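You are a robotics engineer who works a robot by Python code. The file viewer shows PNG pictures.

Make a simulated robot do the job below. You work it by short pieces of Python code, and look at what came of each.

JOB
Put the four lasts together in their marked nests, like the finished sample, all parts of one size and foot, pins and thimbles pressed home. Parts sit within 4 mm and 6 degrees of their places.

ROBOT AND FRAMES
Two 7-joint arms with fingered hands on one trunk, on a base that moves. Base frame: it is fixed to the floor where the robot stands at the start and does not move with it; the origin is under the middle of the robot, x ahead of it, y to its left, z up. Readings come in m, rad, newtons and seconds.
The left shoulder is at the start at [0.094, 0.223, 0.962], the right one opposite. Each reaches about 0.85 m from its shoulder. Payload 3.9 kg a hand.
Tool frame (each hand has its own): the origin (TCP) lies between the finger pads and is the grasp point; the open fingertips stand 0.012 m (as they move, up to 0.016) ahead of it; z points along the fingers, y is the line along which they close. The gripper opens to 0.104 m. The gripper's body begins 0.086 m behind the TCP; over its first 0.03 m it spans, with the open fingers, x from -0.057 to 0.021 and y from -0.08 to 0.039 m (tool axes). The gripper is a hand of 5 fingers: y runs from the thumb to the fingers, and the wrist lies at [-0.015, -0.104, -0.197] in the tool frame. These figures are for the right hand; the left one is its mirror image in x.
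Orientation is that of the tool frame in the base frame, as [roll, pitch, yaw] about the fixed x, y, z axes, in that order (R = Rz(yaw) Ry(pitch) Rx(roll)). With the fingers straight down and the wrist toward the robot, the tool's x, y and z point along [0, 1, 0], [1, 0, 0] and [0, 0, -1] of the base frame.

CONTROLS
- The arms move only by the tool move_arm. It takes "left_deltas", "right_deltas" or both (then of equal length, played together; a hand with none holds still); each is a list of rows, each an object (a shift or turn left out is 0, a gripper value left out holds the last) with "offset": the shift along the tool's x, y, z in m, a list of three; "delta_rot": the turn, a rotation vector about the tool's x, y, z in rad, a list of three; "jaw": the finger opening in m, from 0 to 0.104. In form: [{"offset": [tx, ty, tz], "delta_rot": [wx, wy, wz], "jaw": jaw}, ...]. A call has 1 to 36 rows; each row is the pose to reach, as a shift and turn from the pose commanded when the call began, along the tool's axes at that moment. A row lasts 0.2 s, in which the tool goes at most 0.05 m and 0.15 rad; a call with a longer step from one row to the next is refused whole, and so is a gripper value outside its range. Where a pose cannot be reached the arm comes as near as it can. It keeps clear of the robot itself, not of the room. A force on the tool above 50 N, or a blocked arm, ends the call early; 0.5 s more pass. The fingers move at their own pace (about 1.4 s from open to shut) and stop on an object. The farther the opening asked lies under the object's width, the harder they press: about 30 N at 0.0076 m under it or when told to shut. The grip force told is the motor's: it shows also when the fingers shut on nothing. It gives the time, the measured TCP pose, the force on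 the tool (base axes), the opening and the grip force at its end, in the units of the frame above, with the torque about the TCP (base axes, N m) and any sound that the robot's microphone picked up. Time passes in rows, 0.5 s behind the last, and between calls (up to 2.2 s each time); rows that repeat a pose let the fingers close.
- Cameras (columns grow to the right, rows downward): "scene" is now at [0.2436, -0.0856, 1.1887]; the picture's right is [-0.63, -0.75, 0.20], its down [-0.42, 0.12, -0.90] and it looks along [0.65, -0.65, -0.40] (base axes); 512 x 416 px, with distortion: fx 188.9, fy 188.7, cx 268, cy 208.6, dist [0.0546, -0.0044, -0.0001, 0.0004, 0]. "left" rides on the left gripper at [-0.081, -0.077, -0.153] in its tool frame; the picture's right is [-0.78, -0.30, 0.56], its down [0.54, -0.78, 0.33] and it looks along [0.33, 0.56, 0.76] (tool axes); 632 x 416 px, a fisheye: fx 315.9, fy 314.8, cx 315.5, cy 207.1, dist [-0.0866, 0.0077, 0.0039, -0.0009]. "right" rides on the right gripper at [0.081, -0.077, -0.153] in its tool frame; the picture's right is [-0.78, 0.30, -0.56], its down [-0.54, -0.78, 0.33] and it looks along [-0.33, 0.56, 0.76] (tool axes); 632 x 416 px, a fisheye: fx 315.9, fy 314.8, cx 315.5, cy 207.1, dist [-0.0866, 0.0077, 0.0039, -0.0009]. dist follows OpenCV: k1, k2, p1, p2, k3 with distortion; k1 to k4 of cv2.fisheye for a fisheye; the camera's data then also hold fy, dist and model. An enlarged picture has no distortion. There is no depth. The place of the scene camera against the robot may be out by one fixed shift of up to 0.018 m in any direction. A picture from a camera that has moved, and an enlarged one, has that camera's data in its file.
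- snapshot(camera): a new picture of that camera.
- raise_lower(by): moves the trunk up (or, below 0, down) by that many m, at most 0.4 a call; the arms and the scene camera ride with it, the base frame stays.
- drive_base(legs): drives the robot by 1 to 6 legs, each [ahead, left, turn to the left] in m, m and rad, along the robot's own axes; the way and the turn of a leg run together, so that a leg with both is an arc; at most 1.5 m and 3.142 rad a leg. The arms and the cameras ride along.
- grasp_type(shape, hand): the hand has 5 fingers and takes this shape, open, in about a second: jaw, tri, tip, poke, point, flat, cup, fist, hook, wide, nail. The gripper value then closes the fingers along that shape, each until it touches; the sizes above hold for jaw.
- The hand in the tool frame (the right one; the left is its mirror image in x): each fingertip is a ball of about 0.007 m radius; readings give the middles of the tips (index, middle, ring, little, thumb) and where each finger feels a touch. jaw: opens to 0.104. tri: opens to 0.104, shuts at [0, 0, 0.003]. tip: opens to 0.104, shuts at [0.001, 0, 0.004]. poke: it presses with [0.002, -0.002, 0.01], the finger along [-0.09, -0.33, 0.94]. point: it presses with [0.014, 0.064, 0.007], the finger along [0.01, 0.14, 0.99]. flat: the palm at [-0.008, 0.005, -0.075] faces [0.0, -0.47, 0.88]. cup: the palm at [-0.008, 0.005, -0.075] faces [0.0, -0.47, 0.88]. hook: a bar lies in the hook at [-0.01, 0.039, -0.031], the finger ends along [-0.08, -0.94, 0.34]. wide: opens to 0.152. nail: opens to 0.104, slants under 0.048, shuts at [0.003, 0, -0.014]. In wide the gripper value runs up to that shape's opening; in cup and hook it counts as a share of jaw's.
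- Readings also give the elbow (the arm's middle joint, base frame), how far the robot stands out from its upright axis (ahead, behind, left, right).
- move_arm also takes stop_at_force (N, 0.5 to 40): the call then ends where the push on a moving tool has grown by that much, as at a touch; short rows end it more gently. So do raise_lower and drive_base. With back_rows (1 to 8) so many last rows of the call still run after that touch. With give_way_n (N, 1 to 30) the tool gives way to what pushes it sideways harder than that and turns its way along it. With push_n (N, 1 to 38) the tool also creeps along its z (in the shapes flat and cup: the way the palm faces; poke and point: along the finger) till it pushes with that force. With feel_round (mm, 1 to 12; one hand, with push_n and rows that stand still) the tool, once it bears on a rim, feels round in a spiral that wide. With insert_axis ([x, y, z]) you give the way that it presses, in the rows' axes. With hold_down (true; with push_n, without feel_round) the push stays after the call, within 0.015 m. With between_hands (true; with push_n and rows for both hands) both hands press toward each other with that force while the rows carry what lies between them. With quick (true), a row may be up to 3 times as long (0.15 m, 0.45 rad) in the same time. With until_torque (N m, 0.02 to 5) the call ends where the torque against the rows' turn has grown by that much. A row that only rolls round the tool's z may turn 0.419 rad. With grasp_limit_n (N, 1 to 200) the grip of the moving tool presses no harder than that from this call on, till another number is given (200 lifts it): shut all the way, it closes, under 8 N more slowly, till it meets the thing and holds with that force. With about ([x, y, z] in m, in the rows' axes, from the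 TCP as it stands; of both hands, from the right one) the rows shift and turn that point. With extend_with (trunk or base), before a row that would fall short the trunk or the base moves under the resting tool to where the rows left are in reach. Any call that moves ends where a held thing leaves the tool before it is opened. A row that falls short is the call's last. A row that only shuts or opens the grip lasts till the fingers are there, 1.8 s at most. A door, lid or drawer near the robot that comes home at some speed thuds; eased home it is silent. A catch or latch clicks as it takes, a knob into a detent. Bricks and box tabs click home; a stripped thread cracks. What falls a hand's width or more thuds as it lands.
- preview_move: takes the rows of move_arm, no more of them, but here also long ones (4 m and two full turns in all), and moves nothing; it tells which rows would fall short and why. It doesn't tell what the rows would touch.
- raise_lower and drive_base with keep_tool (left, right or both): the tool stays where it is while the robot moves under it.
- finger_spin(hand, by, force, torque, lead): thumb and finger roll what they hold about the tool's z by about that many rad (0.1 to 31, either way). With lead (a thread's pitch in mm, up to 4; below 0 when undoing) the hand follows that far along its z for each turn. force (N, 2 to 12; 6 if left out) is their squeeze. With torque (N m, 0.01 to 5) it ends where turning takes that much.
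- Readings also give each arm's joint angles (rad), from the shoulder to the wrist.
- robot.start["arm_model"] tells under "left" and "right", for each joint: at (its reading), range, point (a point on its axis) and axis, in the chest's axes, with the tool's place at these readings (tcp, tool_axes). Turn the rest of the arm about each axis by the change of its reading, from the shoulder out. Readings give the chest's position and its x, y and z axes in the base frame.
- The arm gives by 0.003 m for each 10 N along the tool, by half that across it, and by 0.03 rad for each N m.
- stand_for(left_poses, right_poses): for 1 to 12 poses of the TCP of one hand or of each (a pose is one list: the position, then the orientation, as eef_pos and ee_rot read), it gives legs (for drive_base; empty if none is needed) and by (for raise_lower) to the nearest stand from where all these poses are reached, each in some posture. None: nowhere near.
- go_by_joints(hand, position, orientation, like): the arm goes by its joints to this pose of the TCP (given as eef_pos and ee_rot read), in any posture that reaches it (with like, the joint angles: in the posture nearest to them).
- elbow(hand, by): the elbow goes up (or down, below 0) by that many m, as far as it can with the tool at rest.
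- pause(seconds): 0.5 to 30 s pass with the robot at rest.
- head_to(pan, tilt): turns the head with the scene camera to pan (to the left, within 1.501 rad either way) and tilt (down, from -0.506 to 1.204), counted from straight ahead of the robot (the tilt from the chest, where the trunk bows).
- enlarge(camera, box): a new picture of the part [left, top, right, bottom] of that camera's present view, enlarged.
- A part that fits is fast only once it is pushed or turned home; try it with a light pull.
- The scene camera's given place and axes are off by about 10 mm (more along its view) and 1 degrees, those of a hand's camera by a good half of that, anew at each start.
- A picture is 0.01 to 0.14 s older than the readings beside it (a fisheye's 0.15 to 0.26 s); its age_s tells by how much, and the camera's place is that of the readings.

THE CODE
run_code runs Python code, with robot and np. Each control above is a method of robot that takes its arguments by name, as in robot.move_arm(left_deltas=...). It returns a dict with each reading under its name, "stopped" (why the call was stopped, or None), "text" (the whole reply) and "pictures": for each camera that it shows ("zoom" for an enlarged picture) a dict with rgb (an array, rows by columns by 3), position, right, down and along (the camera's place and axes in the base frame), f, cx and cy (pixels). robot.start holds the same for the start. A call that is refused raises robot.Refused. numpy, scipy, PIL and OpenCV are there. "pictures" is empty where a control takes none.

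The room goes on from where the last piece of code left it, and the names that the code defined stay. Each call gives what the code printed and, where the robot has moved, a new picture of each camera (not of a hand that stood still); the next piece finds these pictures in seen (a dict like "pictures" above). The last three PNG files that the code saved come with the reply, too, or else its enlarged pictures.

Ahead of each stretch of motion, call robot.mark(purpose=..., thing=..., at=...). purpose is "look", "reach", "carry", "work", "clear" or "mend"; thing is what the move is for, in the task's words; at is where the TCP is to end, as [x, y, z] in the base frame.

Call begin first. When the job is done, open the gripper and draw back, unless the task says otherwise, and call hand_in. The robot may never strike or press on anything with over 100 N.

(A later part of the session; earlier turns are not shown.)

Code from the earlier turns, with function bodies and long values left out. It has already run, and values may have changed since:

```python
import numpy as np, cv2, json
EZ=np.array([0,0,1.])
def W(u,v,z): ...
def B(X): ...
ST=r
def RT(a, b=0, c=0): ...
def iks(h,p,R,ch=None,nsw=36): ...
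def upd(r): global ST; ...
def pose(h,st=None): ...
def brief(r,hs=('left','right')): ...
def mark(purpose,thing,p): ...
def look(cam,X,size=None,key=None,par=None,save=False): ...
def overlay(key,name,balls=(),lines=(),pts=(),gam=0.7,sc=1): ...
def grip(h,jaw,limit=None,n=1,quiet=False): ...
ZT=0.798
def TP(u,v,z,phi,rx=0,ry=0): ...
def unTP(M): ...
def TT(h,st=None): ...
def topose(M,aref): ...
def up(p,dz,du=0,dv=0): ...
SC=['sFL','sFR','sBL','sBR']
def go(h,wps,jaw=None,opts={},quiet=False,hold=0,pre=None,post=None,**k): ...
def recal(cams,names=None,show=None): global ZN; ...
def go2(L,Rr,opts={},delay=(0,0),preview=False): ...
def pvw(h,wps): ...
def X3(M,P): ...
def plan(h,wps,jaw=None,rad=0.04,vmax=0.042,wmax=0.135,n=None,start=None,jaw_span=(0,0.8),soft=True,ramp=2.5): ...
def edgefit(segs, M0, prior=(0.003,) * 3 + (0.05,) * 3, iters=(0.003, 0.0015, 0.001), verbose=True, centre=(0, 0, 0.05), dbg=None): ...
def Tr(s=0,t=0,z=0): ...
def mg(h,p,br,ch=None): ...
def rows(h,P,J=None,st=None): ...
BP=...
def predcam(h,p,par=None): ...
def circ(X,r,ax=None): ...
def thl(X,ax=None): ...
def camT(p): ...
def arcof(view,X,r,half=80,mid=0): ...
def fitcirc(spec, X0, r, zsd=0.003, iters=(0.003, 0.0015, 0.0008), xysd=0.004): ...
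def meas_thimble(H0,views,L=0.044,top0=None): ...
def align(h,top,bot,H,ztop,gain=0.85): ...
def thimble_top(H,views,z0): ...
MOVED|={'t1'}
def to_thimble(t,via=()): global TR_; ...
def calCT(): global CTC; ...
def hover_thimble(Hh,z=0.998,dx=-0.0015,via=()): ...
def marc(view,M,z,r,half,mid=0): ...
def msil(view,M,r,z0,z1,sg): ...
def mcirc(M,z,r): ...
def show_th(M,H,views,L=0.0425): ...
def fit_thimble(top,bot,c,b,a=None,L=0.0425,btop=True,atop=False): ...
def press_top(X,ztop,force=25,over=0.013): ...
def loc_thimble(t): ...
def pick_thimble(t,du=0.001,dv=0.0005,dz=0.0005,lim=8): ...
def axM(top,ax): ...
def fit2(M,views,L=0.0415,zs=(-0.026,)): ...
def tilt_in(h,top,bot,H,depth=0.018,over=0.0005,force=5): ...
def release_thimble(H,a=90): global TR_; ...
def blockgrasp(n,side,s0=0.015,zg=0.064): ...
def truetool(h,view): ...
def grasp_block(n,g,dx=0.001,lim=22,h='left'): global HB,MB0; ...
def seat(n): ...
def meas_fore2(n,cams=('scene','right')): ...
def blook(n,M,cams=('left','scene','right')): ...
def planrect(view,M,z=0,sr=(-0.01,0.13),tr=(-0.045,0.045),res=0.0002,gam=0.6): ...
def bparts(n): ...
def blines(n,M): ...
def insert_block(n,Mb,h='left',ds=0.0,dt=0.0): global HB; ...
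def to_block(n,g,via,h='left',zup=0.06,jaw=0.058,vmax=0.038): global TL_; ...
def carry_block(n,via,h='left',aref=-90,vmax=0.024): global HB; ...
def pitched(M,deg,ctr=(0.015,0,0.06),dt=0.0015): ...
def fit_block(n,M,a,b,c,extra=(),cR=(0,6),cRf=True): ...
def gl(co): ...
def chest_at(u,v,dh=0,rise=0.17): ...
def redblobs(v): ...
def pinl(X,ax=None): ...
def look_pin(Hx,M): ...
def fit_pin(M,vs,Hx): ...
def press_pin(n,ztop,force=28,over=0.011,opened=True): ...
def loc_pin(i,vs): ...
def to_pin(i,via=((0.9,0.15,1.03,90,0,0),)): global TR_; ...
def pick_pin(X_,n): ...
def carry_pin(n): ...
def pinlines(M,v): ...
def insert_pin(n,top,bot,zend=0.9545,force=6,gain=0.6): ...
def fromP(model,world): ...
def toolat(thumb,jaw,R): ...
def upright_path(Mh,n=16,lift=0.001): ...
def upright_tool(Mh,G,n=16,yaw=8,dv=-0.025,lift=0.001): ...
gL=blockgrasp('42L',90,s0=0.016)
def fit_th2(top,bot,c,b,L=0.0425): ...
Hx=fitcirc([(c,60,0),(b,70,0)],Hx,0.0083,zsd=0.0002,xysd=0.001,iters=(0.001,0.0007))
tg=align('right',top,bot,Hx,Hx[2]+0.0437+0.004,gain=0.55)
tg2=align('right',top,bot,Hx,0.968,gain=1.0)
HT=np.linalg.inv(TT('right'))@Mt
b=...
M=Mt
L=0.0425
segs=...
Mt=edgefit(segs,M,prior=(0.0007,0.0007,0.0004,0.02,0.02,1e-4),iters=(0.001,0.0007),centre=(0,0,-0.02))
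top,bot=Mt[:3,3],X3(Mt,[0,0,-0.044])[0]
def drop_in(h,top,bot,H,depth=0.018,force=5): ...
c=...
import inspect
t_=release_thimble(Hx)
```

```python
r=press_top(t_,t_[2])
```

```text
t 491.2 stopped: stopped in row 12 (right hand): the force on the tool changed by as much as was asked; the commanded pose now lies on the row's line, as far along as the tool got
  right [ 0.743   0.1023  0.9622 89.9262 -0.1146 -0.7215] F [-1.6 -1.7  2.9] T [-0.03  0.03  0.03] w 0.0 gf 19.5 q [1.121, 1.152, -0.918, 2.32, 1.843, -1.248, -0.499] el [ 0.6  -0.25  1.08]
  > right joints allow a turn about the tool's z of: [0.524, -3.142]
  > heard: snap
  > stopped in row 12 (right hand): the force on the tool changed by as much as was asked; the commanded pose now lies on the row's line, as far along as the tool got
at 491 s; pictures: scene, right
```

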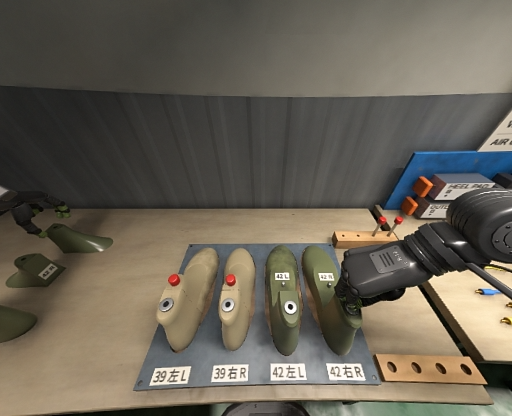

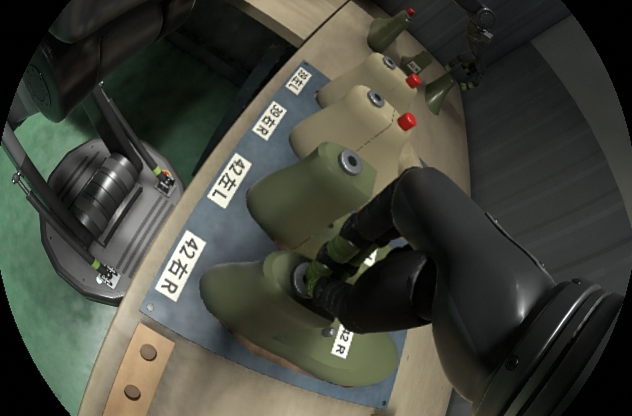

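```python
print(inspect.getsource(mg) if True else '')
recal(['left','scene'],names=SC+['b42L','b42R'])
a=look('left',W(*gL[:3])+0.01*EZ,size=200);TL_=truetool('left',a);print(topose(TL_,gL[3]),gL,pose('left'))
overlay(a,'t1.png',lines=blines('42L',BP['42L'])+blines('42R',BP['42R']),balls=X3(TL_,np.array(ST['left_fingertips'])[[0,1,4]]))
print(unTP(BP['42L']),unTP(BP['42R']),ST['left_joint angles'])
for a_ in(45,55,65,75,85):
    for uv in((1.03,0.30),(1.04,0.38),(1.03,0.45)):
        print(a_,uv,mg('left',(uv[0],uv[1],0.8635,a_,0,0)),mg('right',(uv[0],uv[1],0.8635,a_,0,0)))
```

```text
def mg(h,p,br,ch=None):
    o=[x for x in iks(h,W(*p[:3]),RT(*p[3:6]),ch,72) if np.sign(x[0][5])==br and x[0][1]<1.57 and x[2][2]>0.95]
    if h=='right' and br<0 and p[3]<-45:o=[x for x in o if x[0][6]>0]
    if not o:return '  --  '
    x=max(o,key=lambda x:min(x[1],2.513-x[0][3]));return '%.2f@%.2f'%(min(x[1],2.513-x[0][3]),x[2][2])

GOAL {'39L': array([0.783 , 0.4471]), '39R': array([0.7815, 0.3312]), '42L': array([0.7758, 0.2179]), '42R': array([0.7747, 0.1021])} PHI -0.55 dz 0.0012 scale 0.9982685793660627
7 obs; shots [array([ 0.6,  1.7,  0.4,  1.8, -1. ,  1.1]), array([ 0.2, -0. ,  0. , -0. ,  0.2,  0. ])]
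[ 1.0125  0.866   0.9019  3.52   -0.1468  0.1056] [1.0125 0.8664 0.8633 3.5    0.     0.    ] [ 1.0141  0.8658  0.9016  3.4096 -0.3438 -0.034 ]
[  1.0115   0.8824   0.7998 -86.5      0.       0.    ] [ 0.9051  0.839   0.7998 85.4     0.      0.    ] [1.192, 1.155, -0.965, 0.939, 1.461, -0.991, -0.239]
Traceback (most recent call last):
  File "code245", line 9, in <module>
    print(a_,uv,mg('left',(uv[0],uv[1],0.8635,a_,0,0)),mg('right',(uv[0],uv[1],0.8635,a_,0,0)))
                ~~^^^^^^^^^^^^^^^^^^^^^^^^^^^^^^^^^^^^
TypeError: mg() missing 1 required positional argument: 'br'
at 491 s; pictures: t1.png
```

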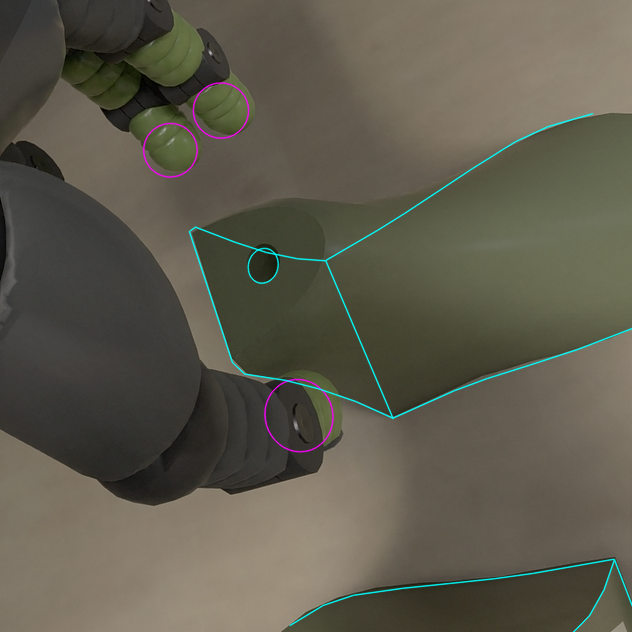

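```python
for uv in((1.04,0.25),(1.04,0.32),(1.04,0.40),(1.04,0.47)):
    for a_ in(15,30,45,55,65,75,85):
        print(uv,a_,'L',mg('left',(uv[0],uv[1],0.8635,a_,0,0),-1),mg('left',(uv[0],uv[1],0.8635,a_,0,0),1),'R',mg('right',(uv[0],uv[1],0.8635,a_,0,0),-1),mg('right',(uv[0],uv[1],0.8635,a_,0,0),1))
g=topose(seat('42L')@Tr(0.016,0,0.064),0);print(g)
for a_ in (70,80,90):
  for b_ in (-20,0,20):
    for c_ in (-20,0,20):
        print(a_,b_,c_,mg('left',(0.792,0.217,0.919,a_,b_,c_),-1),mg('left',(0.792,0.217,0.919,a_,b_,c_),1))
```

```text
(1.04, 0.25) 15 L 0.53@1.08 0.53@1.10 R 0.72@1.09 0.71@1.12
(1.04, 0.25) 30 L 0.44@1.10 0.44@1.10 R 0.76@1.10 0.60@1.16
(1.04, 0.25) 45 L 0.34@1.10 0.34@1.10 R 0.77@1.09 0.07@1.15
(1.04, 0.25) 55 L 0.26@1.09 0.26@1.09 R 0.76@1.09 0.31@0.95
(1.04, 0.25) 65 L 0.17@1.10 0.17@1.10 R 0.73@1.10 0.48@1.16
(1.04, 0.25) 75 L 0.04@1.09 0.04@1.09 R 0.69@1.09 0.67@1.12
(1.04, 0.25) 85 L   --     --   R 0.62@1.09 0.62@1.09
(1.04, 0.32) 15 L 0.72@1.13 0.68@1.15 R 0.53@1.08 0.53@1.08
(1.04, 0.32) 30 L 0.60@1.14 0.60@1.14 R 0.57@1.09 0.57@1.11
(1.04, 0.32) 45 L 0.50@1.15 0.50@1.15 R 0.59@1.09 0.16@1.15
(1.04, 0.32) 55 L 0.45@1.15 0.45@1.15 R 0.58@1.09 0.26@0.96
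(1.04, 0.32) 65 L 0.37@1.15 0.37@1.15 R 0.55@1.09 0.44@1.17
(1.04, 0.32) 75 L 0.32@1.14 0.32@1.14 R 0.51@1.09 0.51@1.09
(1.04, 0.32) 85 L 0.24@1.13 0.24@1.13 R 0.43@1.09 0.43@1.09
(1.04, 0.4) 15 L 0.76@1.13 0.64@1.14 R 0.28@1.09 0.28@1.09
(1.04, 0.4) 30 L 0.64@1.14 0.64@1.14 R 0.33@1.09 0.33@1.09
(1.04, 0.4) 45 L 0.55@1.17 0.55@1.17 R 0.35@1.09 0.15@1.14
(1.04, 0.4) 55 L 0.49@1.16 0.49@1.16 R 0.34@1.09 0.18@1.18
(1.04, 0.4) 65 L 0.45@1.17 0.45@1.17 R 0.30@1.09 0.29@1.11
(1.04, 0.4) 75 L 0.41@1.17 0.41@1.17 R 0.23@1.10 0.23@1.10
(1.04, 0.4) 85 L 0.37@1.16 0.37@1.16 R   --     --  
(1.04, 0.47) 15 L 0.80@1.12 0.65@1.15 R   --     --  
(1.04, 0.47) 30 L 0.68@1.13 0.64@1.15 R 0.06@1.09 0.06@1.09
(1.04, 0.47) 45 L 0.58@1.15 0.58@1.15 R 0.07@1.09 0.00@1.11
(1.04, 0.47) 55 L 0.53@1.16 0.53@1.16 R 0.03@1.10 0.03@1.10
(1.04, 0.47) 65 L 0.49@1.17 0.49@1.17 R   --     --  
(1.04, 0.47) 75 L 0.45@1.17 0.45@1.17 R   --     --  
(1.04, 0.47) 85 L 0.41@1.17 0.41@1.17 R   --     --  
[  0.7923   0.2171   0.9193 -89.8975   0.0088 179.994 ]
70 -20 -20   --     --  
70 -20 0 0.11@1.24 0.19@1.23
70 -20 20 0.08@1.32 0.42@1.22
70 0 -20   --     --  
70 0 0 0.08@1.30 0.19@1.24
70 0 20 0.22@1.35 0.44@1.24
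70 20 -20   --     --  
70 20 0 0.11@1.23 0.11@1.23
70 20 20 0.34@1.23 0.34@1.23
80 -20 -20   --     --  
80 -20 0 0.15@1.24 0.15@1.24
80 -20 20 0.21@1.28 0.40@1.24
80 0 -20   --     --  
80 0 0 0.04@1.30 0.18@1.23
80 0 20 0.17@1.35 0.43@1.24
80 20 -20   --     --  
80 20 0 0.13@1.22 0.13@1.22
80 20 20 0.32@1.26 0.37@1.23
90 -20 -20   --     --  
90 -20 0 0.13@1.22 0.13@1.22
90 -20 20 0.34@1.24 0.36@1.24
90 0 -20   --     --  
90 0 0   --   0.18@1.22
90 0 20 0.11@1.36 0.42@1.24
90 20 -20   --     --  
90 20 0 0.13@1.23 0.13@1.23
90 20 20 0.29@1.29 0.40@1.23
at 491 s; pictures: none, as the robot has not moved
```

```python
p=pose('left')
for a_,b_,c_ in((90,0,0),(90,0,15),(90,15,15),(75,0,0)):
    P,_=plan('left',[up(p,0.05),(1.0,0.55,1.02,30,0,0),(0.9,0.3,1.02,a_*0.8,b_,c_),(0.80,0.217,0.95,a_,b_,c_),(0.792,0.217,0.919,a_,b_,c_)],vmax=0.048,wmax=0.145,soft=False,ramp=1)
    r=robot.preview_move(left_deltas=rows('left',P));print(a_,b_,c_,len(P),r['text'][:900]);print()
```

```text
90 0 0 18 left hand would fall short: row 17, 18 (row 17: the arm would meet the robot's body; short by 0.009 m and 0.017 rad; the last pose is in reach with the trunk moved by -0.05 m; with extend_with the robot looks for a place from which the rows are in reach)
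left fingertips at the last pose, as now bent (base frame): [[0.731, -0.413, 0.914], [0.718, -0.4, 0.914], [0.676, -0.418, 0.974], [0.668, -0.411, 0.98], [0.67, -0.457, 0.915]]

90 0 15 18 every row is in reach
left fingertips at the last pose, as now bent (base frame): [[0.73, -0.414, 0.905], [0.717, -0.402, 0.905], [0.687, -0.408, 0.974], [0.679, -0.399, 0.98], [0.671, -0.457, 0.925]]

90 15 15 18 every row is in reach
left fingertips at the last pose, as now bent (base frame): [[0.727, -0.411, 0.903], [0.714, -0.399, 0.908], [0.697, -0.419, 0.978], [0.691, -0.412, 0.987], [0.672, -0.458, 0.925]]

75 0 0 18 left hand would fall short: row 18 (row 18: the arm would meet the other arm; short by 0.005 m and 0.0 rad; the last pose is in reach with the trunk moved by -0.05 m; with extend_with the robot looks for a place from which the rows are in reach)
left fingertips at the last pose, as now bent (base frame): [[0.735, -0.422, 0.914], [0.726, -0.406, 0.914], [0.68, -0.413, 0.974], [0.674, -0.403, 0.98], [0.665, -0.449, 0.915]]
at 491 s; pictures: scene
```

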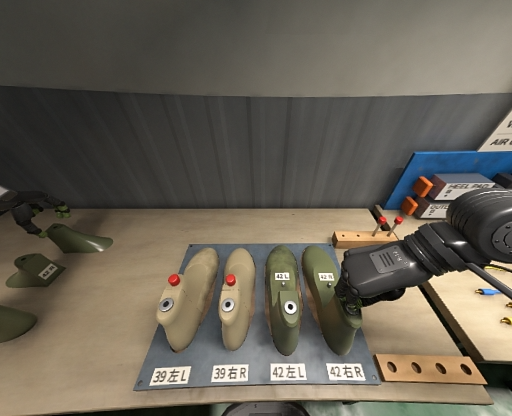

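```python
n='42L';g=gL
tt=topose(TL_,g[3]);p=pose('left');d=g-tt;d[:3]+=0.001*B(RT(g[3])[:,0]);d[4:]*=0.5;print(d)
pr=pose('right');RW=(0.93,0.03,1.02,75,0,0)
mark('reach','instep block 42L',g)
go2(dict(wps=[p+d],vmax=0.009),dict(wps=[up(pr,0.05),RW],vmax=0.04,jaw=0.058,jaw_span=(0.25,1.0),rad=0.03))
r=grip('left',0.0,limit=22)
HB=np.linalg.inv(TT('left'))@BP[n];MOVED.add('b42L')
mark('carry','instep block 42L',(1.045,0.33,0.8635))
p=pose('left');r=go('left',[up(p,0.01)],vmax=0.003,soft=False,ramp=2,quiet=True);print(r['stopped'],r['left_grip_width'],r['left_gripper_force'],B(r['left_wrist_force']))
M=TT('left')@HB
a=look('left',X3(M,[0.02,0,0.035])[0],size=200);overlay(a,'t1.png',lines=blines(n,M))
```

```text
[-0.      0.0014 -0.0386 -0.02    0.0734 -0.0528]
t 494.6 stopped: None
  left [ 1.0119  0.8667  0.8641  3.4096 -0.3438 -0.034 ] F [ 0.4 -0.6  0.2] T [-0.04 -0.03 -0.01] w 0.0592 gf 0.0 q [1.108, 1.138, -0.956, 0.915, 1.489, -0.913, -0.267] el [0.62 0.78 1.08]
  right [ 0.9287  0.0292  1.0182 75.3731 -0.4011  0.6069] F [0.1 0.  0. ] T [-0.01 -0.01 -0.01] w 0.0565 gf 0.0 q [1.351, 0.913, -0.913, 1.614, 1.803, -1.501, -0.651] el [ 0.67 -0.21  1.09]
  > left joints allow a turn about the tool's z of: [0.349, -1.92]
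  > right joints allow a turn about the tool's z of: [3.84, -2.269]
  err left [-0.0021 -0.0005  0.0011  0.02   -0.0734  0.0528]
  err right [-0.0013 -0.0008 -0.0018  0.3731 -0.4011  0.6069]
t 496.1 stopped: None
  left [ 1.0118  0.8664  0.8642  3.4096 -0.3438 -0.034 ] F [-0.6 -0.3 -1. ] T [-0.    0.03  0.  ] w 0.0339 gf 21.7 q [1.108, 1.14, -0.956, 0.916, 1.489, -0.913, -0.267] el [0.62 0.78 1.08]
  > left_mean force: [0.14, 0.05, 0.12]
  > left_touch: [[-0.0082, 0.0176, 0.0055], [0.0091, 0.0189, 0.0042], -, -, [0.0006, -0.0219, 0.0031]]
  > right_mean force: [-0.01, 0.11, 0.11]
  > left joints allow a turn about the tool's z of: [0.349, -1.92]
  tips [[-0.0089, 0.0223, 0.0031], [0.0093, 0.0236, 0.0039], [0.0249, -0.0067, -0.058], [0.0365, -0.0075, -0.0646], [0.0, -0.0267, 0.0023]]
None 0.0317 21.8 [-0.2688  1.618  -2.8   ]
at 497 s; pictures: scene, right, left, t1.png
```

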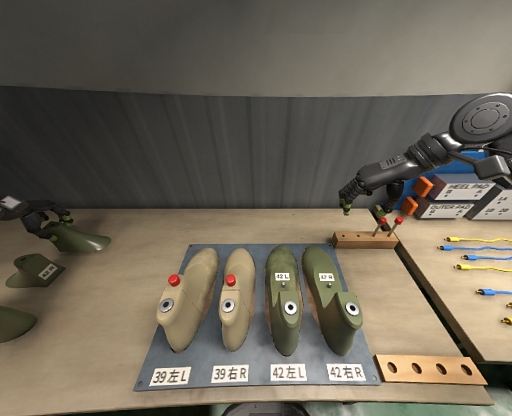

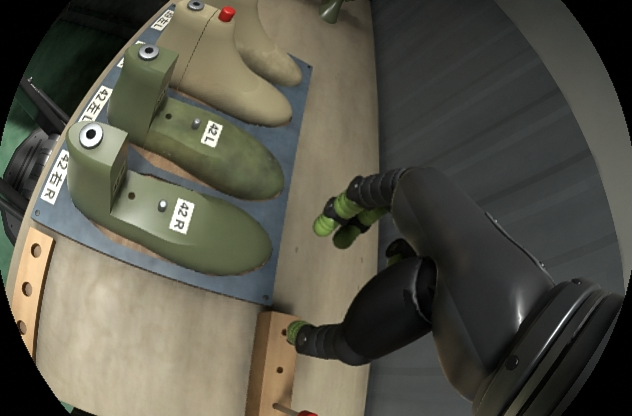

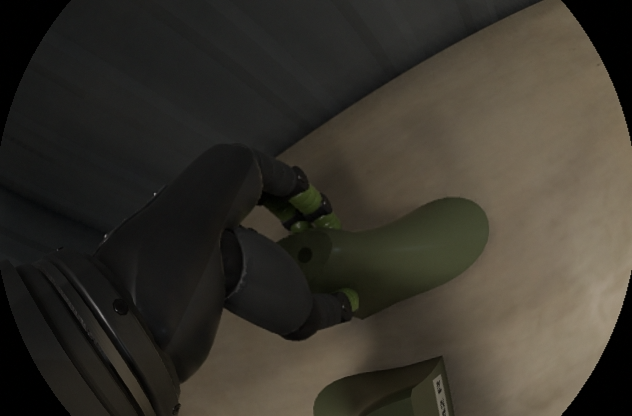

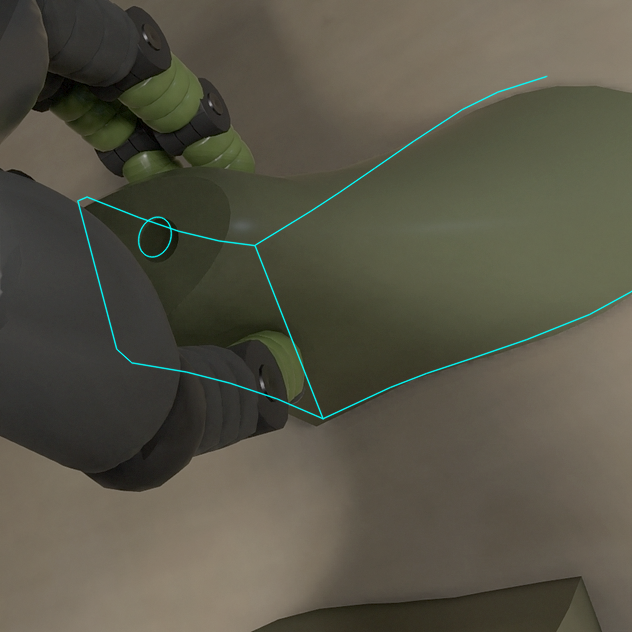

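```python
p=pose('left');SD=np.array([1.045,0.335,0.8642,50,0,0])
wps=[up(p,0.04,0.003,-0.01),(1.04,0.60,0.92,25,0,0),up(SD,0.045,0,0.02),up(SD,0.012)]
if pvw('left',wps):
    r=go('left',wps,vmax=0.028,wmax=0.11,ramp=5,hold=1,rad=0.03)
    recal(['left','right','scene'],names=SC+['b42R'])
    M=TT('left')@HB;X=X3(M,[0.02,0,0.035])[0]
    vs=[look('left',X,size=190),look('scene',X,size=60),look('right',X,size=90)]
    for i,k in enumerate(vs):
        if k:overlay(k,'t%d.png'%(i+1),lines=blines(n,M))
```

```text
every row is in reach
t 503.6 stopped: None
  left [ 1.0451  0.3354  0.8748 50.0483  0.1719 -0.1485] F [-0.3 -0.2 -1.8] T [ 0.07  0.04 -0.02] w 0.0302 gf 21.9 q [1.328, 0.154, -1.293, 1.229, 0.571, -1.854, 1.775] el [0.79 0.51 1.05]
  > left_touch: [[-0.0081, 0.0165, 0.0042], [0.0089, 0.0187, 0.0037], -, -, [0.001, -0.0216, 0.0031]]
  > left joints allow a turn about the tool's z of: [2.793, -0.873]
  err [ 0.0001  0.0004 -0.0014  0.0483  0.1719 -0.1485] 27 rows
GOAL {'39L': array([0.783 , 0.4471]), '39R': array([0.7816, 0.3312]), '42L': array([0.7758, 0.2179]), '42R': array([0.7747, 0.1021])} PHI -0.55 dz 0.0012 scale 0.9982748182149743
16 obs; shots [array([-0.2,  0.1, -0. ,  0.1,  0.2,  0.8]), array([-0.7, -0.2, -0.4,  0.2, -0.3, -0.4]), array([-0. ,  0.1,  0.1, -0.1, -0.1,  0.1])]
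at 504 s; pictures: scene, left, t1.png, t2.png, t3.png
```

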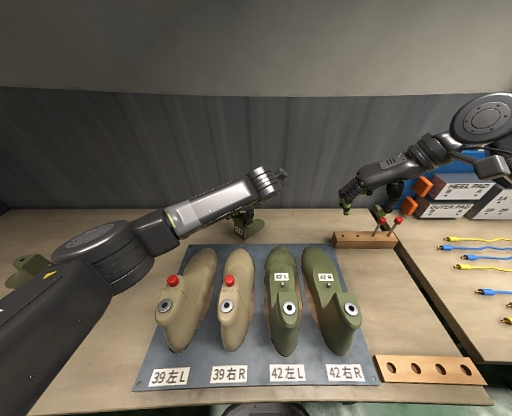

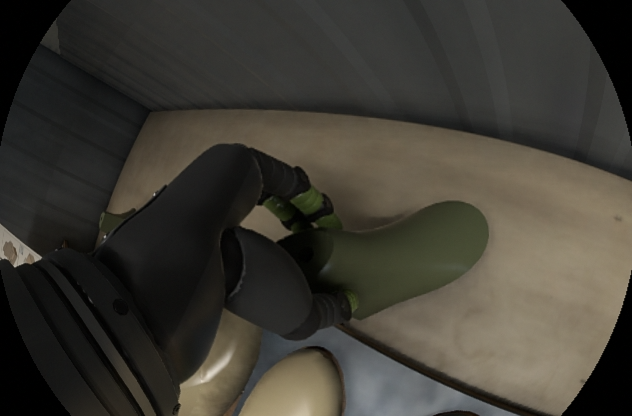

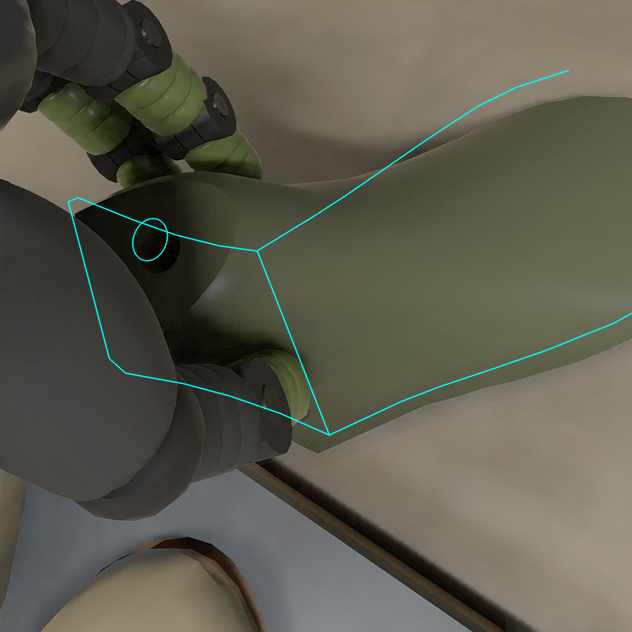

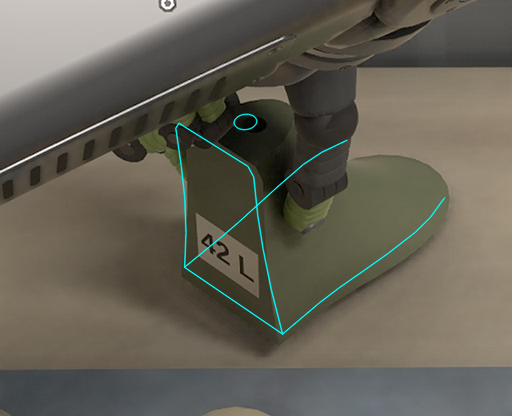

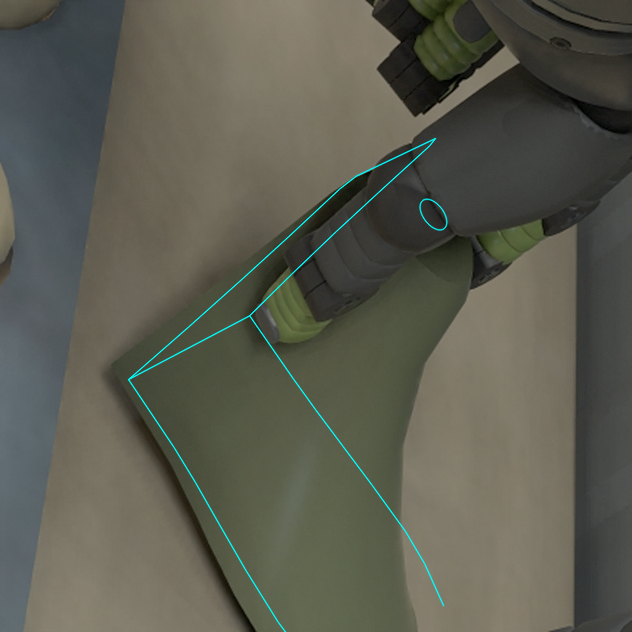

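```python
a,b,c=vs;q=bparts(n)
M2=pitched(M,4,dt=0.0)@Tr(0,0,-0.002)
segs=[(a,q['hole']),(a,q['bR'][:6]),(b,q['hole']),(b,q['top']),(b,q['L']),(b,q['R'][:4]),(b,q['bot']),(b,q['bR'][:6]),(c,q['bR'][:5]),(c,q['bot'])]
M2=edgefit(segs,M2,iters=(0.003,0.0015,0.001,0.0007),centre=(0.02,0,0.05))
for i,k in enumerate(vs):overlay(k,'t%d.png'%(i+1),lines=blines(n,M2))
print('heel z',M2[2,3]-ZT,'toe z',X3(M2,[0.11,0,0])[0][2]-ZT)
```

```text
fit [  1.027    0.3476   0.8115 -40.0112   0.3248   4.8269] sd [0.0001 0.0002 0.0002 0.0029 0.0024 0.0034]
   res [('v1426', 17, -0.11), ('v1426', 50, 0.23), ('v1427', 17, -0.23), ('v1427', 23, -0.04), ('v1427', 56, -0.09), ('v1427', 42, -0.08), ('v1427', 36, -0.08), ('v1427', 50, -0.3), ('v1428', 39, 0.04), ('v1428', 6, -0.94)]
heel z 0.012340524812049503 toe z 0.003084510128594009
at 504 s; pictures: t1.png, t2.png, t3.png
```

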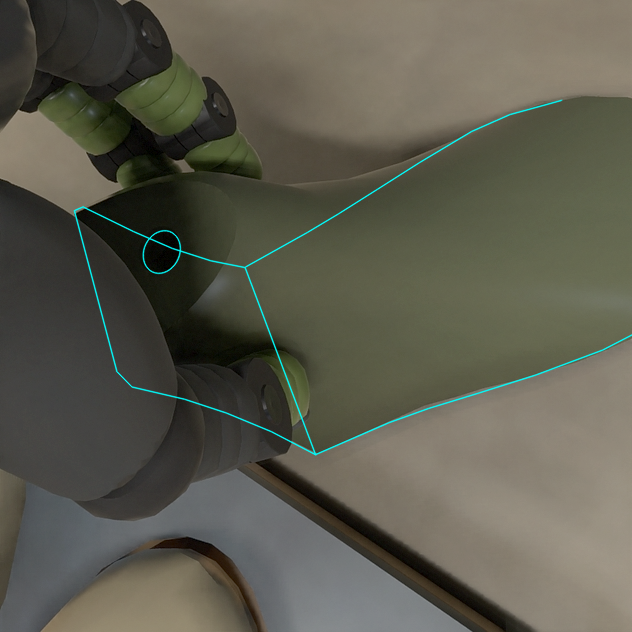

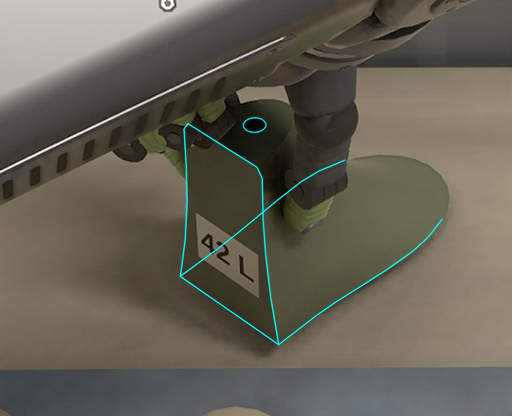

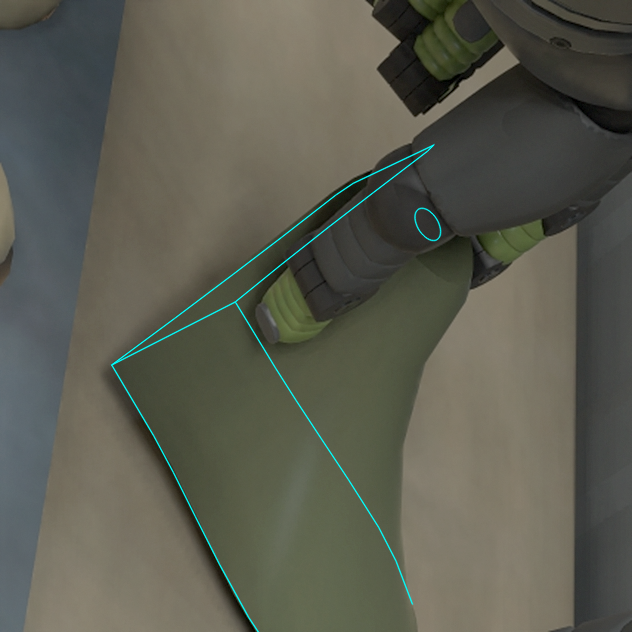

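```python
HB=np.linalg.inv(TT('left'))@M2
Tg=TP(1.031,0.344,ZT,-40)
tg=topose(Tg@np.linalg.inv(HB),50);print(tg-pose('left'))
mark('carry','instep block 42L',tg)
r=go('left',[up(tg,0.003),up(tg,-0.003)],vmax=0.003,wmax=0.025,rad=0.001,soft=False,ramp=1.5,opts={'stop_at_force':4})
M=TT('left')@HB;print(unTP(M))
for pl in[(1.03,0.45,1.0,-100),(1.03,0.45,1.0,-80),(1.03,0.45,1.0,-60),(1.05,0.42,1.0,-50),(1.05,0.50,1.0,-70)]:
    Mx=np.eye(4);Mx[:3,:3]=RT(pl[3],0,0);Mx[:3,3]=W(*pl[:3]);Cm=Mx@CTC['left']
    for X in X3(seat('42L'),[[0,0.026,0.023],[0.09,0.03,0.023],[0.016,0,0.11]]):
        d=Cm[:3,:3].T@(X-Cm[:3,3]);t=np.arctan2(np.hypot(*d[:2]),d[2]);td=t*(1-0.0866*t*t+0.0077*t**4);print(pl,(315.5+316*td*d[0]/np.hypot(*d[:2])).round(),(207+315*td*d[1]/np.hypot(*d[:2])).round(),end=' | ')
    print(mg('left',pl+(0,0),-1))
```

```text
[ 0.0001  0.0002 -0.0108  0.0378 -4.8265  0.3309]
t 505.2 stopped: None
  left [ 1.0452  0.3343  0.8635 50.1056 -4.7555  0.2631] F [0.3 0.5 0. ] T [ 0.07  0.02 -0.02] w 0.0301 gf 21.7 q [1.283, 0.204, -1.279, 1.309, 0.536, -1.799, 1.838] el [0.78 0.53 1.04]
  > left_touch: [[-0.0083, 0.0171, 0.0044], [0.0092, 0.0202, 0.0042], -, -, [-0.0001, -0.0233, 0.0033]]
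  > left joints allow a turn about the tool's z of: [2.967, -1.047]
  err [-0.     -0.0012  0.0025  0.0195 -0.101   0.0808] 7 rows
[  1.031    0.3426   0.7986 -39.9871  -0.0803  -0.1011]
(1.03, 0.45, 1.0, -100) 438.0 36.0 | (1.03, 0.45, 1.0, -100) 397.0 75.0 | (1.03, 0.45, 1.0, -100) 393.0 -9.0 | 0.49@1.18
(1.03, 0.45, 1.0, -80) 515.0 44.0 | (1.03, 0.45, 1.0, -80) 464.0 69.0 | (1.03, 0.45, 1.0, -80) 479.0 -15.0 | 0.70@1.17
(1.03, 0.45, 1.0, -60) 590.0 83.0 | (1.03, 0.45, 1.0, -60) 531.0 89.0 | (1.03, 0.45, 1.0, -60) 571.0 12.0 | 0.90@1.16
(1.05, 0.42, 1.0, -50) 640.0 142.0 | (1.05, 0.42, 1.0, -50) 582.0 135.0 | (1.05, 0.42, 1.0, -50) 639.0 67.0 | 0.98@1.17
(1.05, 0.5, 1.0, -70) 546.0 33.0 | (1.05, 0.5, 1.0, -70) 495.0 46.0 | (1.05, 0.5, 1.0, -70) 516.0 -26.0 | 0.74@1.16
at 505 s; pictures: scene, left
```

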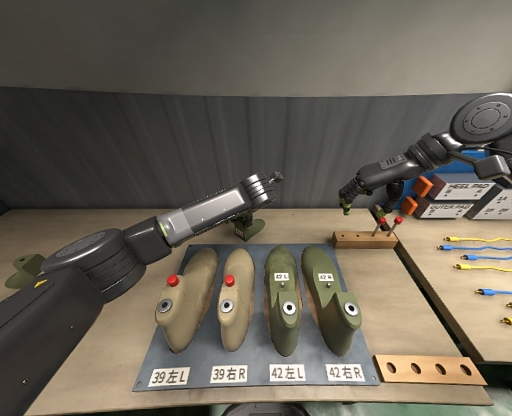

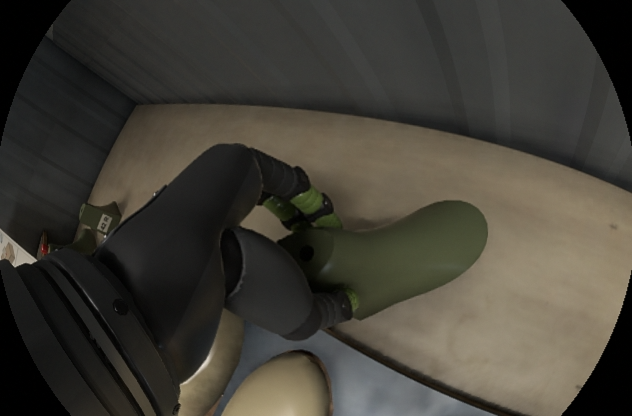

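```python
BP['42L']=TP(1.031,0.3435,ZT,-40)
gR=blockgrasp('42L',90,s0=0.017,zg=0.064);print(gR)
LV=(0.97,0.53,0.995,-75,0,0)
Mx=np.eye(4);Mx[:3,:3]=RT(*LV[3:]);Mx[:3,3]=W(*LV[:3]);Cm=Mx@CTC['left']
for X in X3(seat('42L'),[[0,0.026,0.023],[0.09,0.03,0.023],[0.016,0,0.11]]):
    d=Cm[:3,:3].T@(X-Cm[:3,3]);t=np.arctan2(np.hypot(*d[:2]),d[2]);td=t*(1-0.0866*t*t+0.0077*t**4);print((315.5+316*td*d[0]/np.hypot(*d[:2])).round(),(207+315*td*d[1]/np.hypot(*d[:2])).round(),end=' | ')
p=pose('left')
Ls=dict(wps=[up(p,0.065),(1.02,0.47,0.97,0,0,0),LV],vmax=0.036,rad=0.03,ramp=3)
Rs=dict(wps=[(1.0,0.17,1.0,60,0,0),up(gR,0.085),up(gR,0.04)],vmax=0.036,rad=0.03,ramp=3)
go2(Ls,Rs,delay=(0,9),preview=True)
```

```text
[ 1.044   0.3326  0.8632 50.      0.      0.    ]
470.0 26.0 | 416.0 48.0 | 431.0 -27.0 | 24 every row is in reach
left fingertips at the last pose, as now bent (base frame): [[1.031, -0.36, 0.989], [1.045, -0.372, 0.989], [1.073, -0.357, 1.059], [1.084, -0.363, 1.064], [1.064, -0.324, 0.99]]
right fingertips at the last pose, as now bent (base frame): [[0.992, -0.523, 0.899], [0.993, -0.541, 0.899], [0.95, -0.559, 0.959], [0.95, -0.571, 0.965], [0.92, -0.536, 0.9]]
at 505 s; pictures: scene
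```

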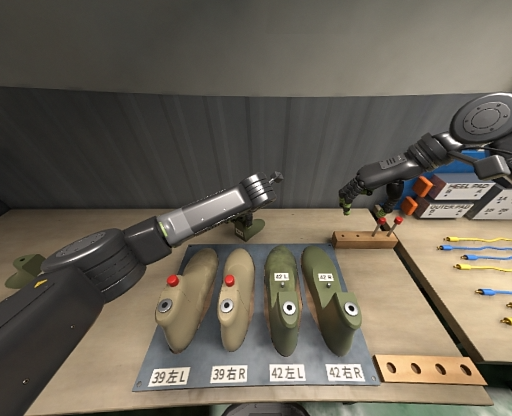

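```python
def pix(h,pl,Xs):
    Mx=np.eye(4);Mx[:3,:3]=RT(*pl[3:]);Mx[:3,3]=W(*pl[:3]);Cm=Mx@CTC[h];o=[]
    for X in Xs:
        d=Cm[:3,:3].T@(X-Cm[:3,3]);t=np.arctan2(np.hypot(*d[:2]),d[2]);td=t*(1-0.0866*t*t+0.0077*t**4);o.append((int(315.5+316*td*d[0]/np.hypot(*d[:2])),int(207+315*td*d[1]/np.hypot(*d[:2]))))
    return o,B(Cm[:3,3]).round(2)
Xs=X3(seat('42L'),[[0,0.026,0.023],[0.09,0.03,0.023],[0.016,0,0.11]])
for pl in[(0.97,0.53,0.995,-75,0,10),(0.97,0.53,0.995,-75,0,-10),(0.97,0.53,0.995,-75,10,10),(0.97,0.53,0.995,-75,-10,10),(0.97,0.53,0.995,-75,0,15),(0.97,0.53,0.995,-60,0,15),(0.98,0.52,1.0,-60,0,20)]:
    print(pl,pix('left',pl,Xs),mg('left',pl,-1))
```

```text
(0.97, 0.53, 0.995, -75, 0, 10) ([(453, -1), (396, 20), (415, -53)], array([0.88, 0.56, 1.16])) 0.71@1.19
(0.97, 0.53, 0.995, -75, 0, -10) ([(486, 52), (435, 75), (447, 0)], array([0.87, 0.61, 1.14])) 0.72@1.11
(0.97, 0.53, 0.995, -75, 10, 10) ([(454, -30), (398, -1), (402, -79)], array([0.86, 0.55, 1.15])) 0.81@1.18
(0.97, 0.53, 0.995, -75, -10, 10) ([(447, 26), (390, 41), (421, -27)], array([0.91, 0.56, 1.17])) 0.58@1.19
(0.97, 0.53, 0.995, -75, 0, 15) ([(445, -14), (386, 6), (408, -66)], array([0.89, 0.54, 1.17])) 0.69@1.21
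(0.97, 0.53, 0.995, -60, 0, 15) ([(511, 3), (447, 7), (486, -57)], array([0.89, 0.52, 1.17])) 0.74@1.20
(0.98, 0.52, 1.0, -60, 0, 20) ([(515, 0), (450, 2), (495, -59)], array([0.9 , 0.5 , 1.17])) 0.68@1.22
at 505 s; pictures: none, as the robot has not moved
```

```python
for pl in[(0.97,0.53,0.995,-75,-10,-10),(0.97,0.53,0.995,-60,-10,-10),(0.98,0.50,0.995,-60,-15,-10),(0.98,0.50,0.995,-70,-15,-10),(1.0,0.50,0.99,-70,-15,-15),(0.98,0.52,1.0,-50,-15,-10)]:
    print(pl,pix('left',pl,Xs),mg('left',pl,-1),[ (x[0].round(2),x[2].round(2)) for x in iks('left',W(*pl[:3]),RT(*pl[3:]),None,12) if x[0][5]<0 and x[2][2]>0.98][:2])
```

```text
(0.97, 0.53, 0.995, -75, -10, -10) ([(484, 82), (431, 98), (455, 26)], array([0.89, 0.62, 1.15])) 0.62@1.12 [(array([ 1.25,  0.87, -0.8 ,  1.26,  1.94, -1.57, -0.85]), array([0.7 , 0.72, 1.07])), (array([ 1.7 ,  0.98, -1.6 ,  1.26,  2.38, -1.31, -1.03]), array([0.68, 0.74, 1.15]))]
(0.97, 0.53, 0.995, -60, -10, -10) ([(539, 96), (482, 100), (518, 33)], array([0.87, 0.59, 1.15])) 0.79@1.11 [(array([ 1.14,  0.96, -0.72,  1.45,  1.84, -1.38, -0.58]), array([0.67, 0.74, 1.06])), (array([ 1.73,  1.09, -1.63,  1.45,  2.29, -1.07, -0.76]), array([0.65, 0.76, 1.16]))]
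(0.98, 0.5, 0.995, -60, -15, -10) ([(545, 127), (487, 128), (531, 61)], array([0.9 , 0.57, 1.15])) 0.76@1.11 [(array([ 1.22,  0.89, -0.82,  1.38,  1.89, -1.37, -0.53]), array([0.69, 0.73, 1.07])), (array([ 1.74,  1.  , -1.66,  1.38,  2.35, -1.08, -0.72]), array([0.68, 0.75, 1.16]))]
(0.98, 0.5, 0.995, -70, -15, -10) ([(511, 112), (455, 121), (491, 50)], array([0.91, 0.58, 1.15])) 0.64@1.11 [(array([ 1.28,  0.82, -0.86,  1.24,  1.95, -1.5 , -0.72]), array([0.71, 0.71, 1.07])), (array([ 1.71,  0.92, -1.63,  1.24,  2.41, -1.25, -0.9 ]), array([0.7 , 0.73, 1.16]))]
(1.0, 0.5, 0.99, -70, -15, -15) ([(531, 121), (477, 130), (511, 59)], array([0.92, 0.59, 1.14])) 0.63@1.11 [(array([ 1.27,  0.8 , -0.86,  1.15,  2.  , -1.46, -0.8 ]), array([0.71, 0.71, 1.07])), (array([ 1.65,  0.89, -1.6 ,  1.15,  2.48, -1.23, -0.99]), array([0.7 , 0.72, 1.15]))]
(0.98, 0.52, 1.0, -50, -15, -10) ([(574, 141), (518, 133), (567, 74)], array([0.89, 0.57, 1.16])) 0.86@1.11 [(array([ 1.14,  0.96, -0.73,  1.48,  1.8 , -1.3 , -0.37]), array([0.67, 0.74, 1.06])), (array([ 1.75,  1.09, -1.66,  1.48,  2.25, -0.98, -0.54]), array([0.65, 0.76, 1.16]))]
at 505 s; pictures: none, as the robot has not moved
```

```python
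LV=(0.98,0.52,1.0,-60,-15,-10)
mark('clear','instep block 42L',LV)
grip('left',0.058,quiet=True)
p=pose('left')
Ls=dict(wps=[up(p,0.065),(1.02,0.47,0.975,0,-8,-4),LV],vmax=0.036,rad=0.03,ramp=3)
Rs=dict(wps=[(1.0,0.17,1.0,60,0,0),up(gR,0.085),up(gR,0.04)],vmax=0.036,rad=0.03,ramp=3)
mark('reach','instep block 42L',gR)
r=go2(Ls,Rs,delay=(0,8))
recal(['left','right','scene'],names=SC+['b42R'])
M=BP['42L'];X=X3(M,[0.02,0,0.045])[0]
vs=[look('right',X,size=190),look('scene',X,size=60),look('left',X,size=90)]
TR_=truetool('right',vs[0]);print(topose(TR_,50),gR)
for i,k in enumerate(vs):
    if k:overlay(k,'t%d.png'%(i+1),lines=blines(n,M),balls=X3(TR_,np.array(ST['right_fingertips'])[[0,1,4]]))
```

```text
t 512.6 stopped: None
  left [  0.9814   0.5205   1.0007 -59.9596 -15.0688  -9.6596] F [-0.1 -0.6  0.1] T [0.03 0.04 0.  ] w 0.059 gf 0.1 q [1.272, 0.932, -0.894, 1.353, 1.946, -1.374, -0.578] el [0.68 0.74 1.08]
  right [ 1.0423  0.3343  0.9032 50.2775  0.0573  0.0233] F [-0.2  0.7 -0.1] T [-0.03 -0.02 -0.06] w 0.0565 gf 0.1 q [1.361, 0.12, -1.222, 1.134, 1.159, -1.08, 0.047] el [0.79 0.02 1.06]
  > left joints allow a turn about the tool's z of: [1.047, -3.491]
  > right joints allow a turn about the tool's z of: [1.745, -0.698]
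  err left [ 0.0014  0.0005  0.0007  0.0404 -0.0688  0.3404]
  err right [-0.0017  0.0018  0.      0.2775  0.0573  0.0233]
GOAL {'39L': array([0.7831, 0.4471]), '39R': array([0.7816, 0.3312]), '42L': array([0.7758, 0.2179]), '42R': array([0.7747, 0.1021])} PHI -0.55 dz 0.0013 scale 0.9982346274842162
8 obs; shots [array([ 1.3,  0.5,  0.3, -0.1, -1.7, -0.5]), array([ 0.2, -0.1,  0.1, -0.2, -0.3, -0.2]), array([ 0.1,  0.1,  0.1, -0.1,  0.1,  0.1])]
[ 1.0422  0.3341  0.9031 50.3012  0.0716 -0.0766] [ 1.044   0.3326  0.8632 50.      0.      0.    ]
at 513 s; pictures: scene, right, left, t1.png, t2.png, t3.png
```

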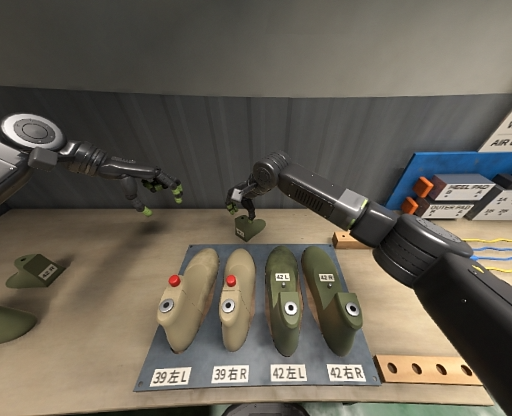

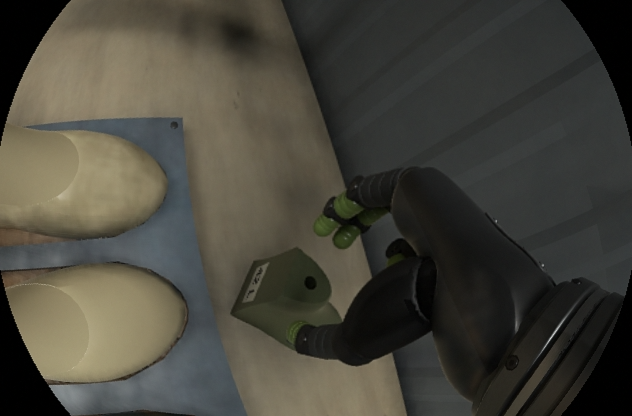

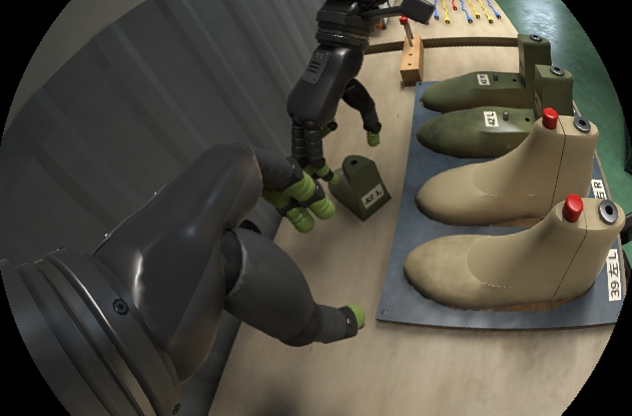

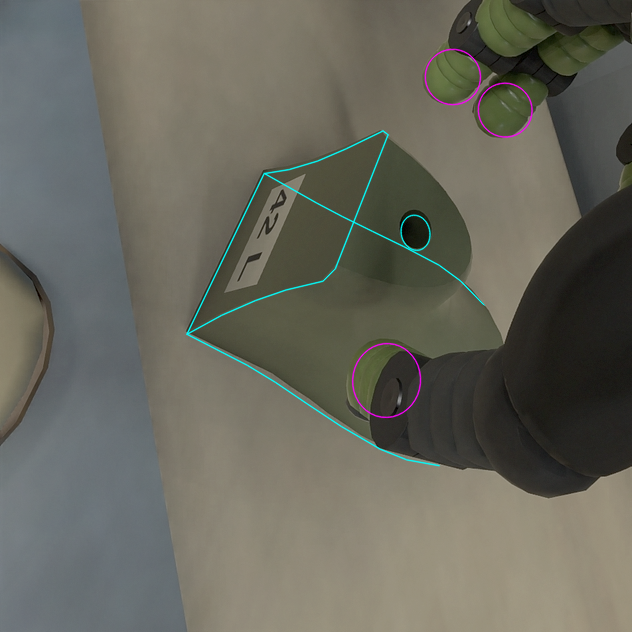

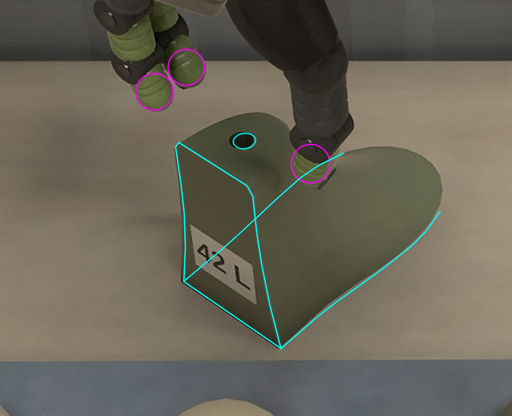

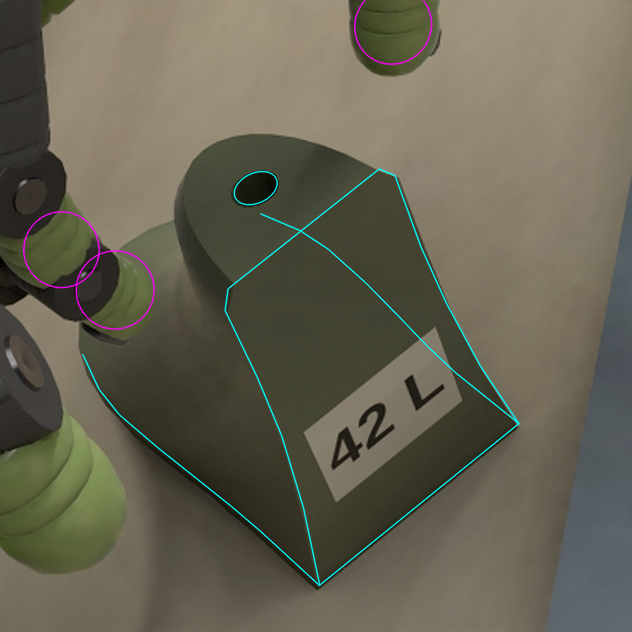

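```python
TL_=TR_
r=grasp_block('42L',gR,dx=-0.001,lim=22,h='right')
out=carry_block('42L',[(0.97,0.27,0.965,72,0,0)],h='right',aref=90)
```

```text
[ 0.001  -0.0008 -0.0399 -0.3012 -0.0358  0.0383]
t 516.0 stopped: None
  right [ 1.0421  0.3343  0.8644 49.8765  0.1146 -0.034 ] F [-0.9  0.  -0.1] T [0.03 0.04 0.03] w 0.0325 gf 21.8 q [1.316, 0.115, -1.264, 1.1, 1.143, -1.007, 0.04] el [0.79 0.02 1.05]
  > left_mean force: [0.06, -0.05, 0.02]
  > right_mean force: [0.02, -0.08, -0.07]
  > right_touch: [[0.0083, 0.02, 0.004], [-0.0081, 0.0188, 0.0041], -, -, [0.0007, -0.0208, 0.0031]]
  > right joints allow a turn about the tool's z of: [1.745, -0.698]
  tips [[0.0081, 0.025, 0.0047], [-0.0089, 0.0231, 0.0037], [-0.0249, -0.007, -0.0602], [-0.0353, -0.0087, -0.0653], [0.0003, -0.0255, 0.0028]]
None 0.032 22.3 [-0.5801  0.4043 -2.5   ]
every row is in reach
t 521.7 stopped: None
  right [ 0.7956  0.2181  0.9437 89.7543 -0.1719  0.2058] F [-0.1 -0.1 -1.3] T [-0.01  0.01 -0.03] w 0.0319 gf 22.0 q [1.236, 0.693, -1.101, 2.119, 1.564, -1.274, -0.253] el [ 0.71 -0.16  1.05]
  > right_touch: [[0.0084, 0.0198, 0.0038], [-0.0079, 0.0184, 0.0031], -, -, [-0.0007, -0.021, 0.003]]
  > right joints allow a turn about the tool's z of: [2.793, -3.142]
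  err [-0.0011  0.0009  0.0002 -0.2246 -0.2777  0.2338] 20 rows
GOAL {'39L': array([0.783, 0.447]), '39R': array([0.7816, 0.3312]), '42L': array([0.7758, 0.2179]), '42R': array([0.7747, 0.1021])} PHI -0.55 dz 0.0013 scale 0.9981911758570974
28 obs; shots [array([ 0.5, -1. ,  0.7,  0.6, -0.6, -0.7]), array([-1.4, -0. ,  1.3, -0.3,  0.1, -0.1]), array([ 0.4,  1.3,  0.2, -2.7,  0.2,  0.4])]
at 522 s; pictures: scene, right, t1.png, t2.png, t3.png
```

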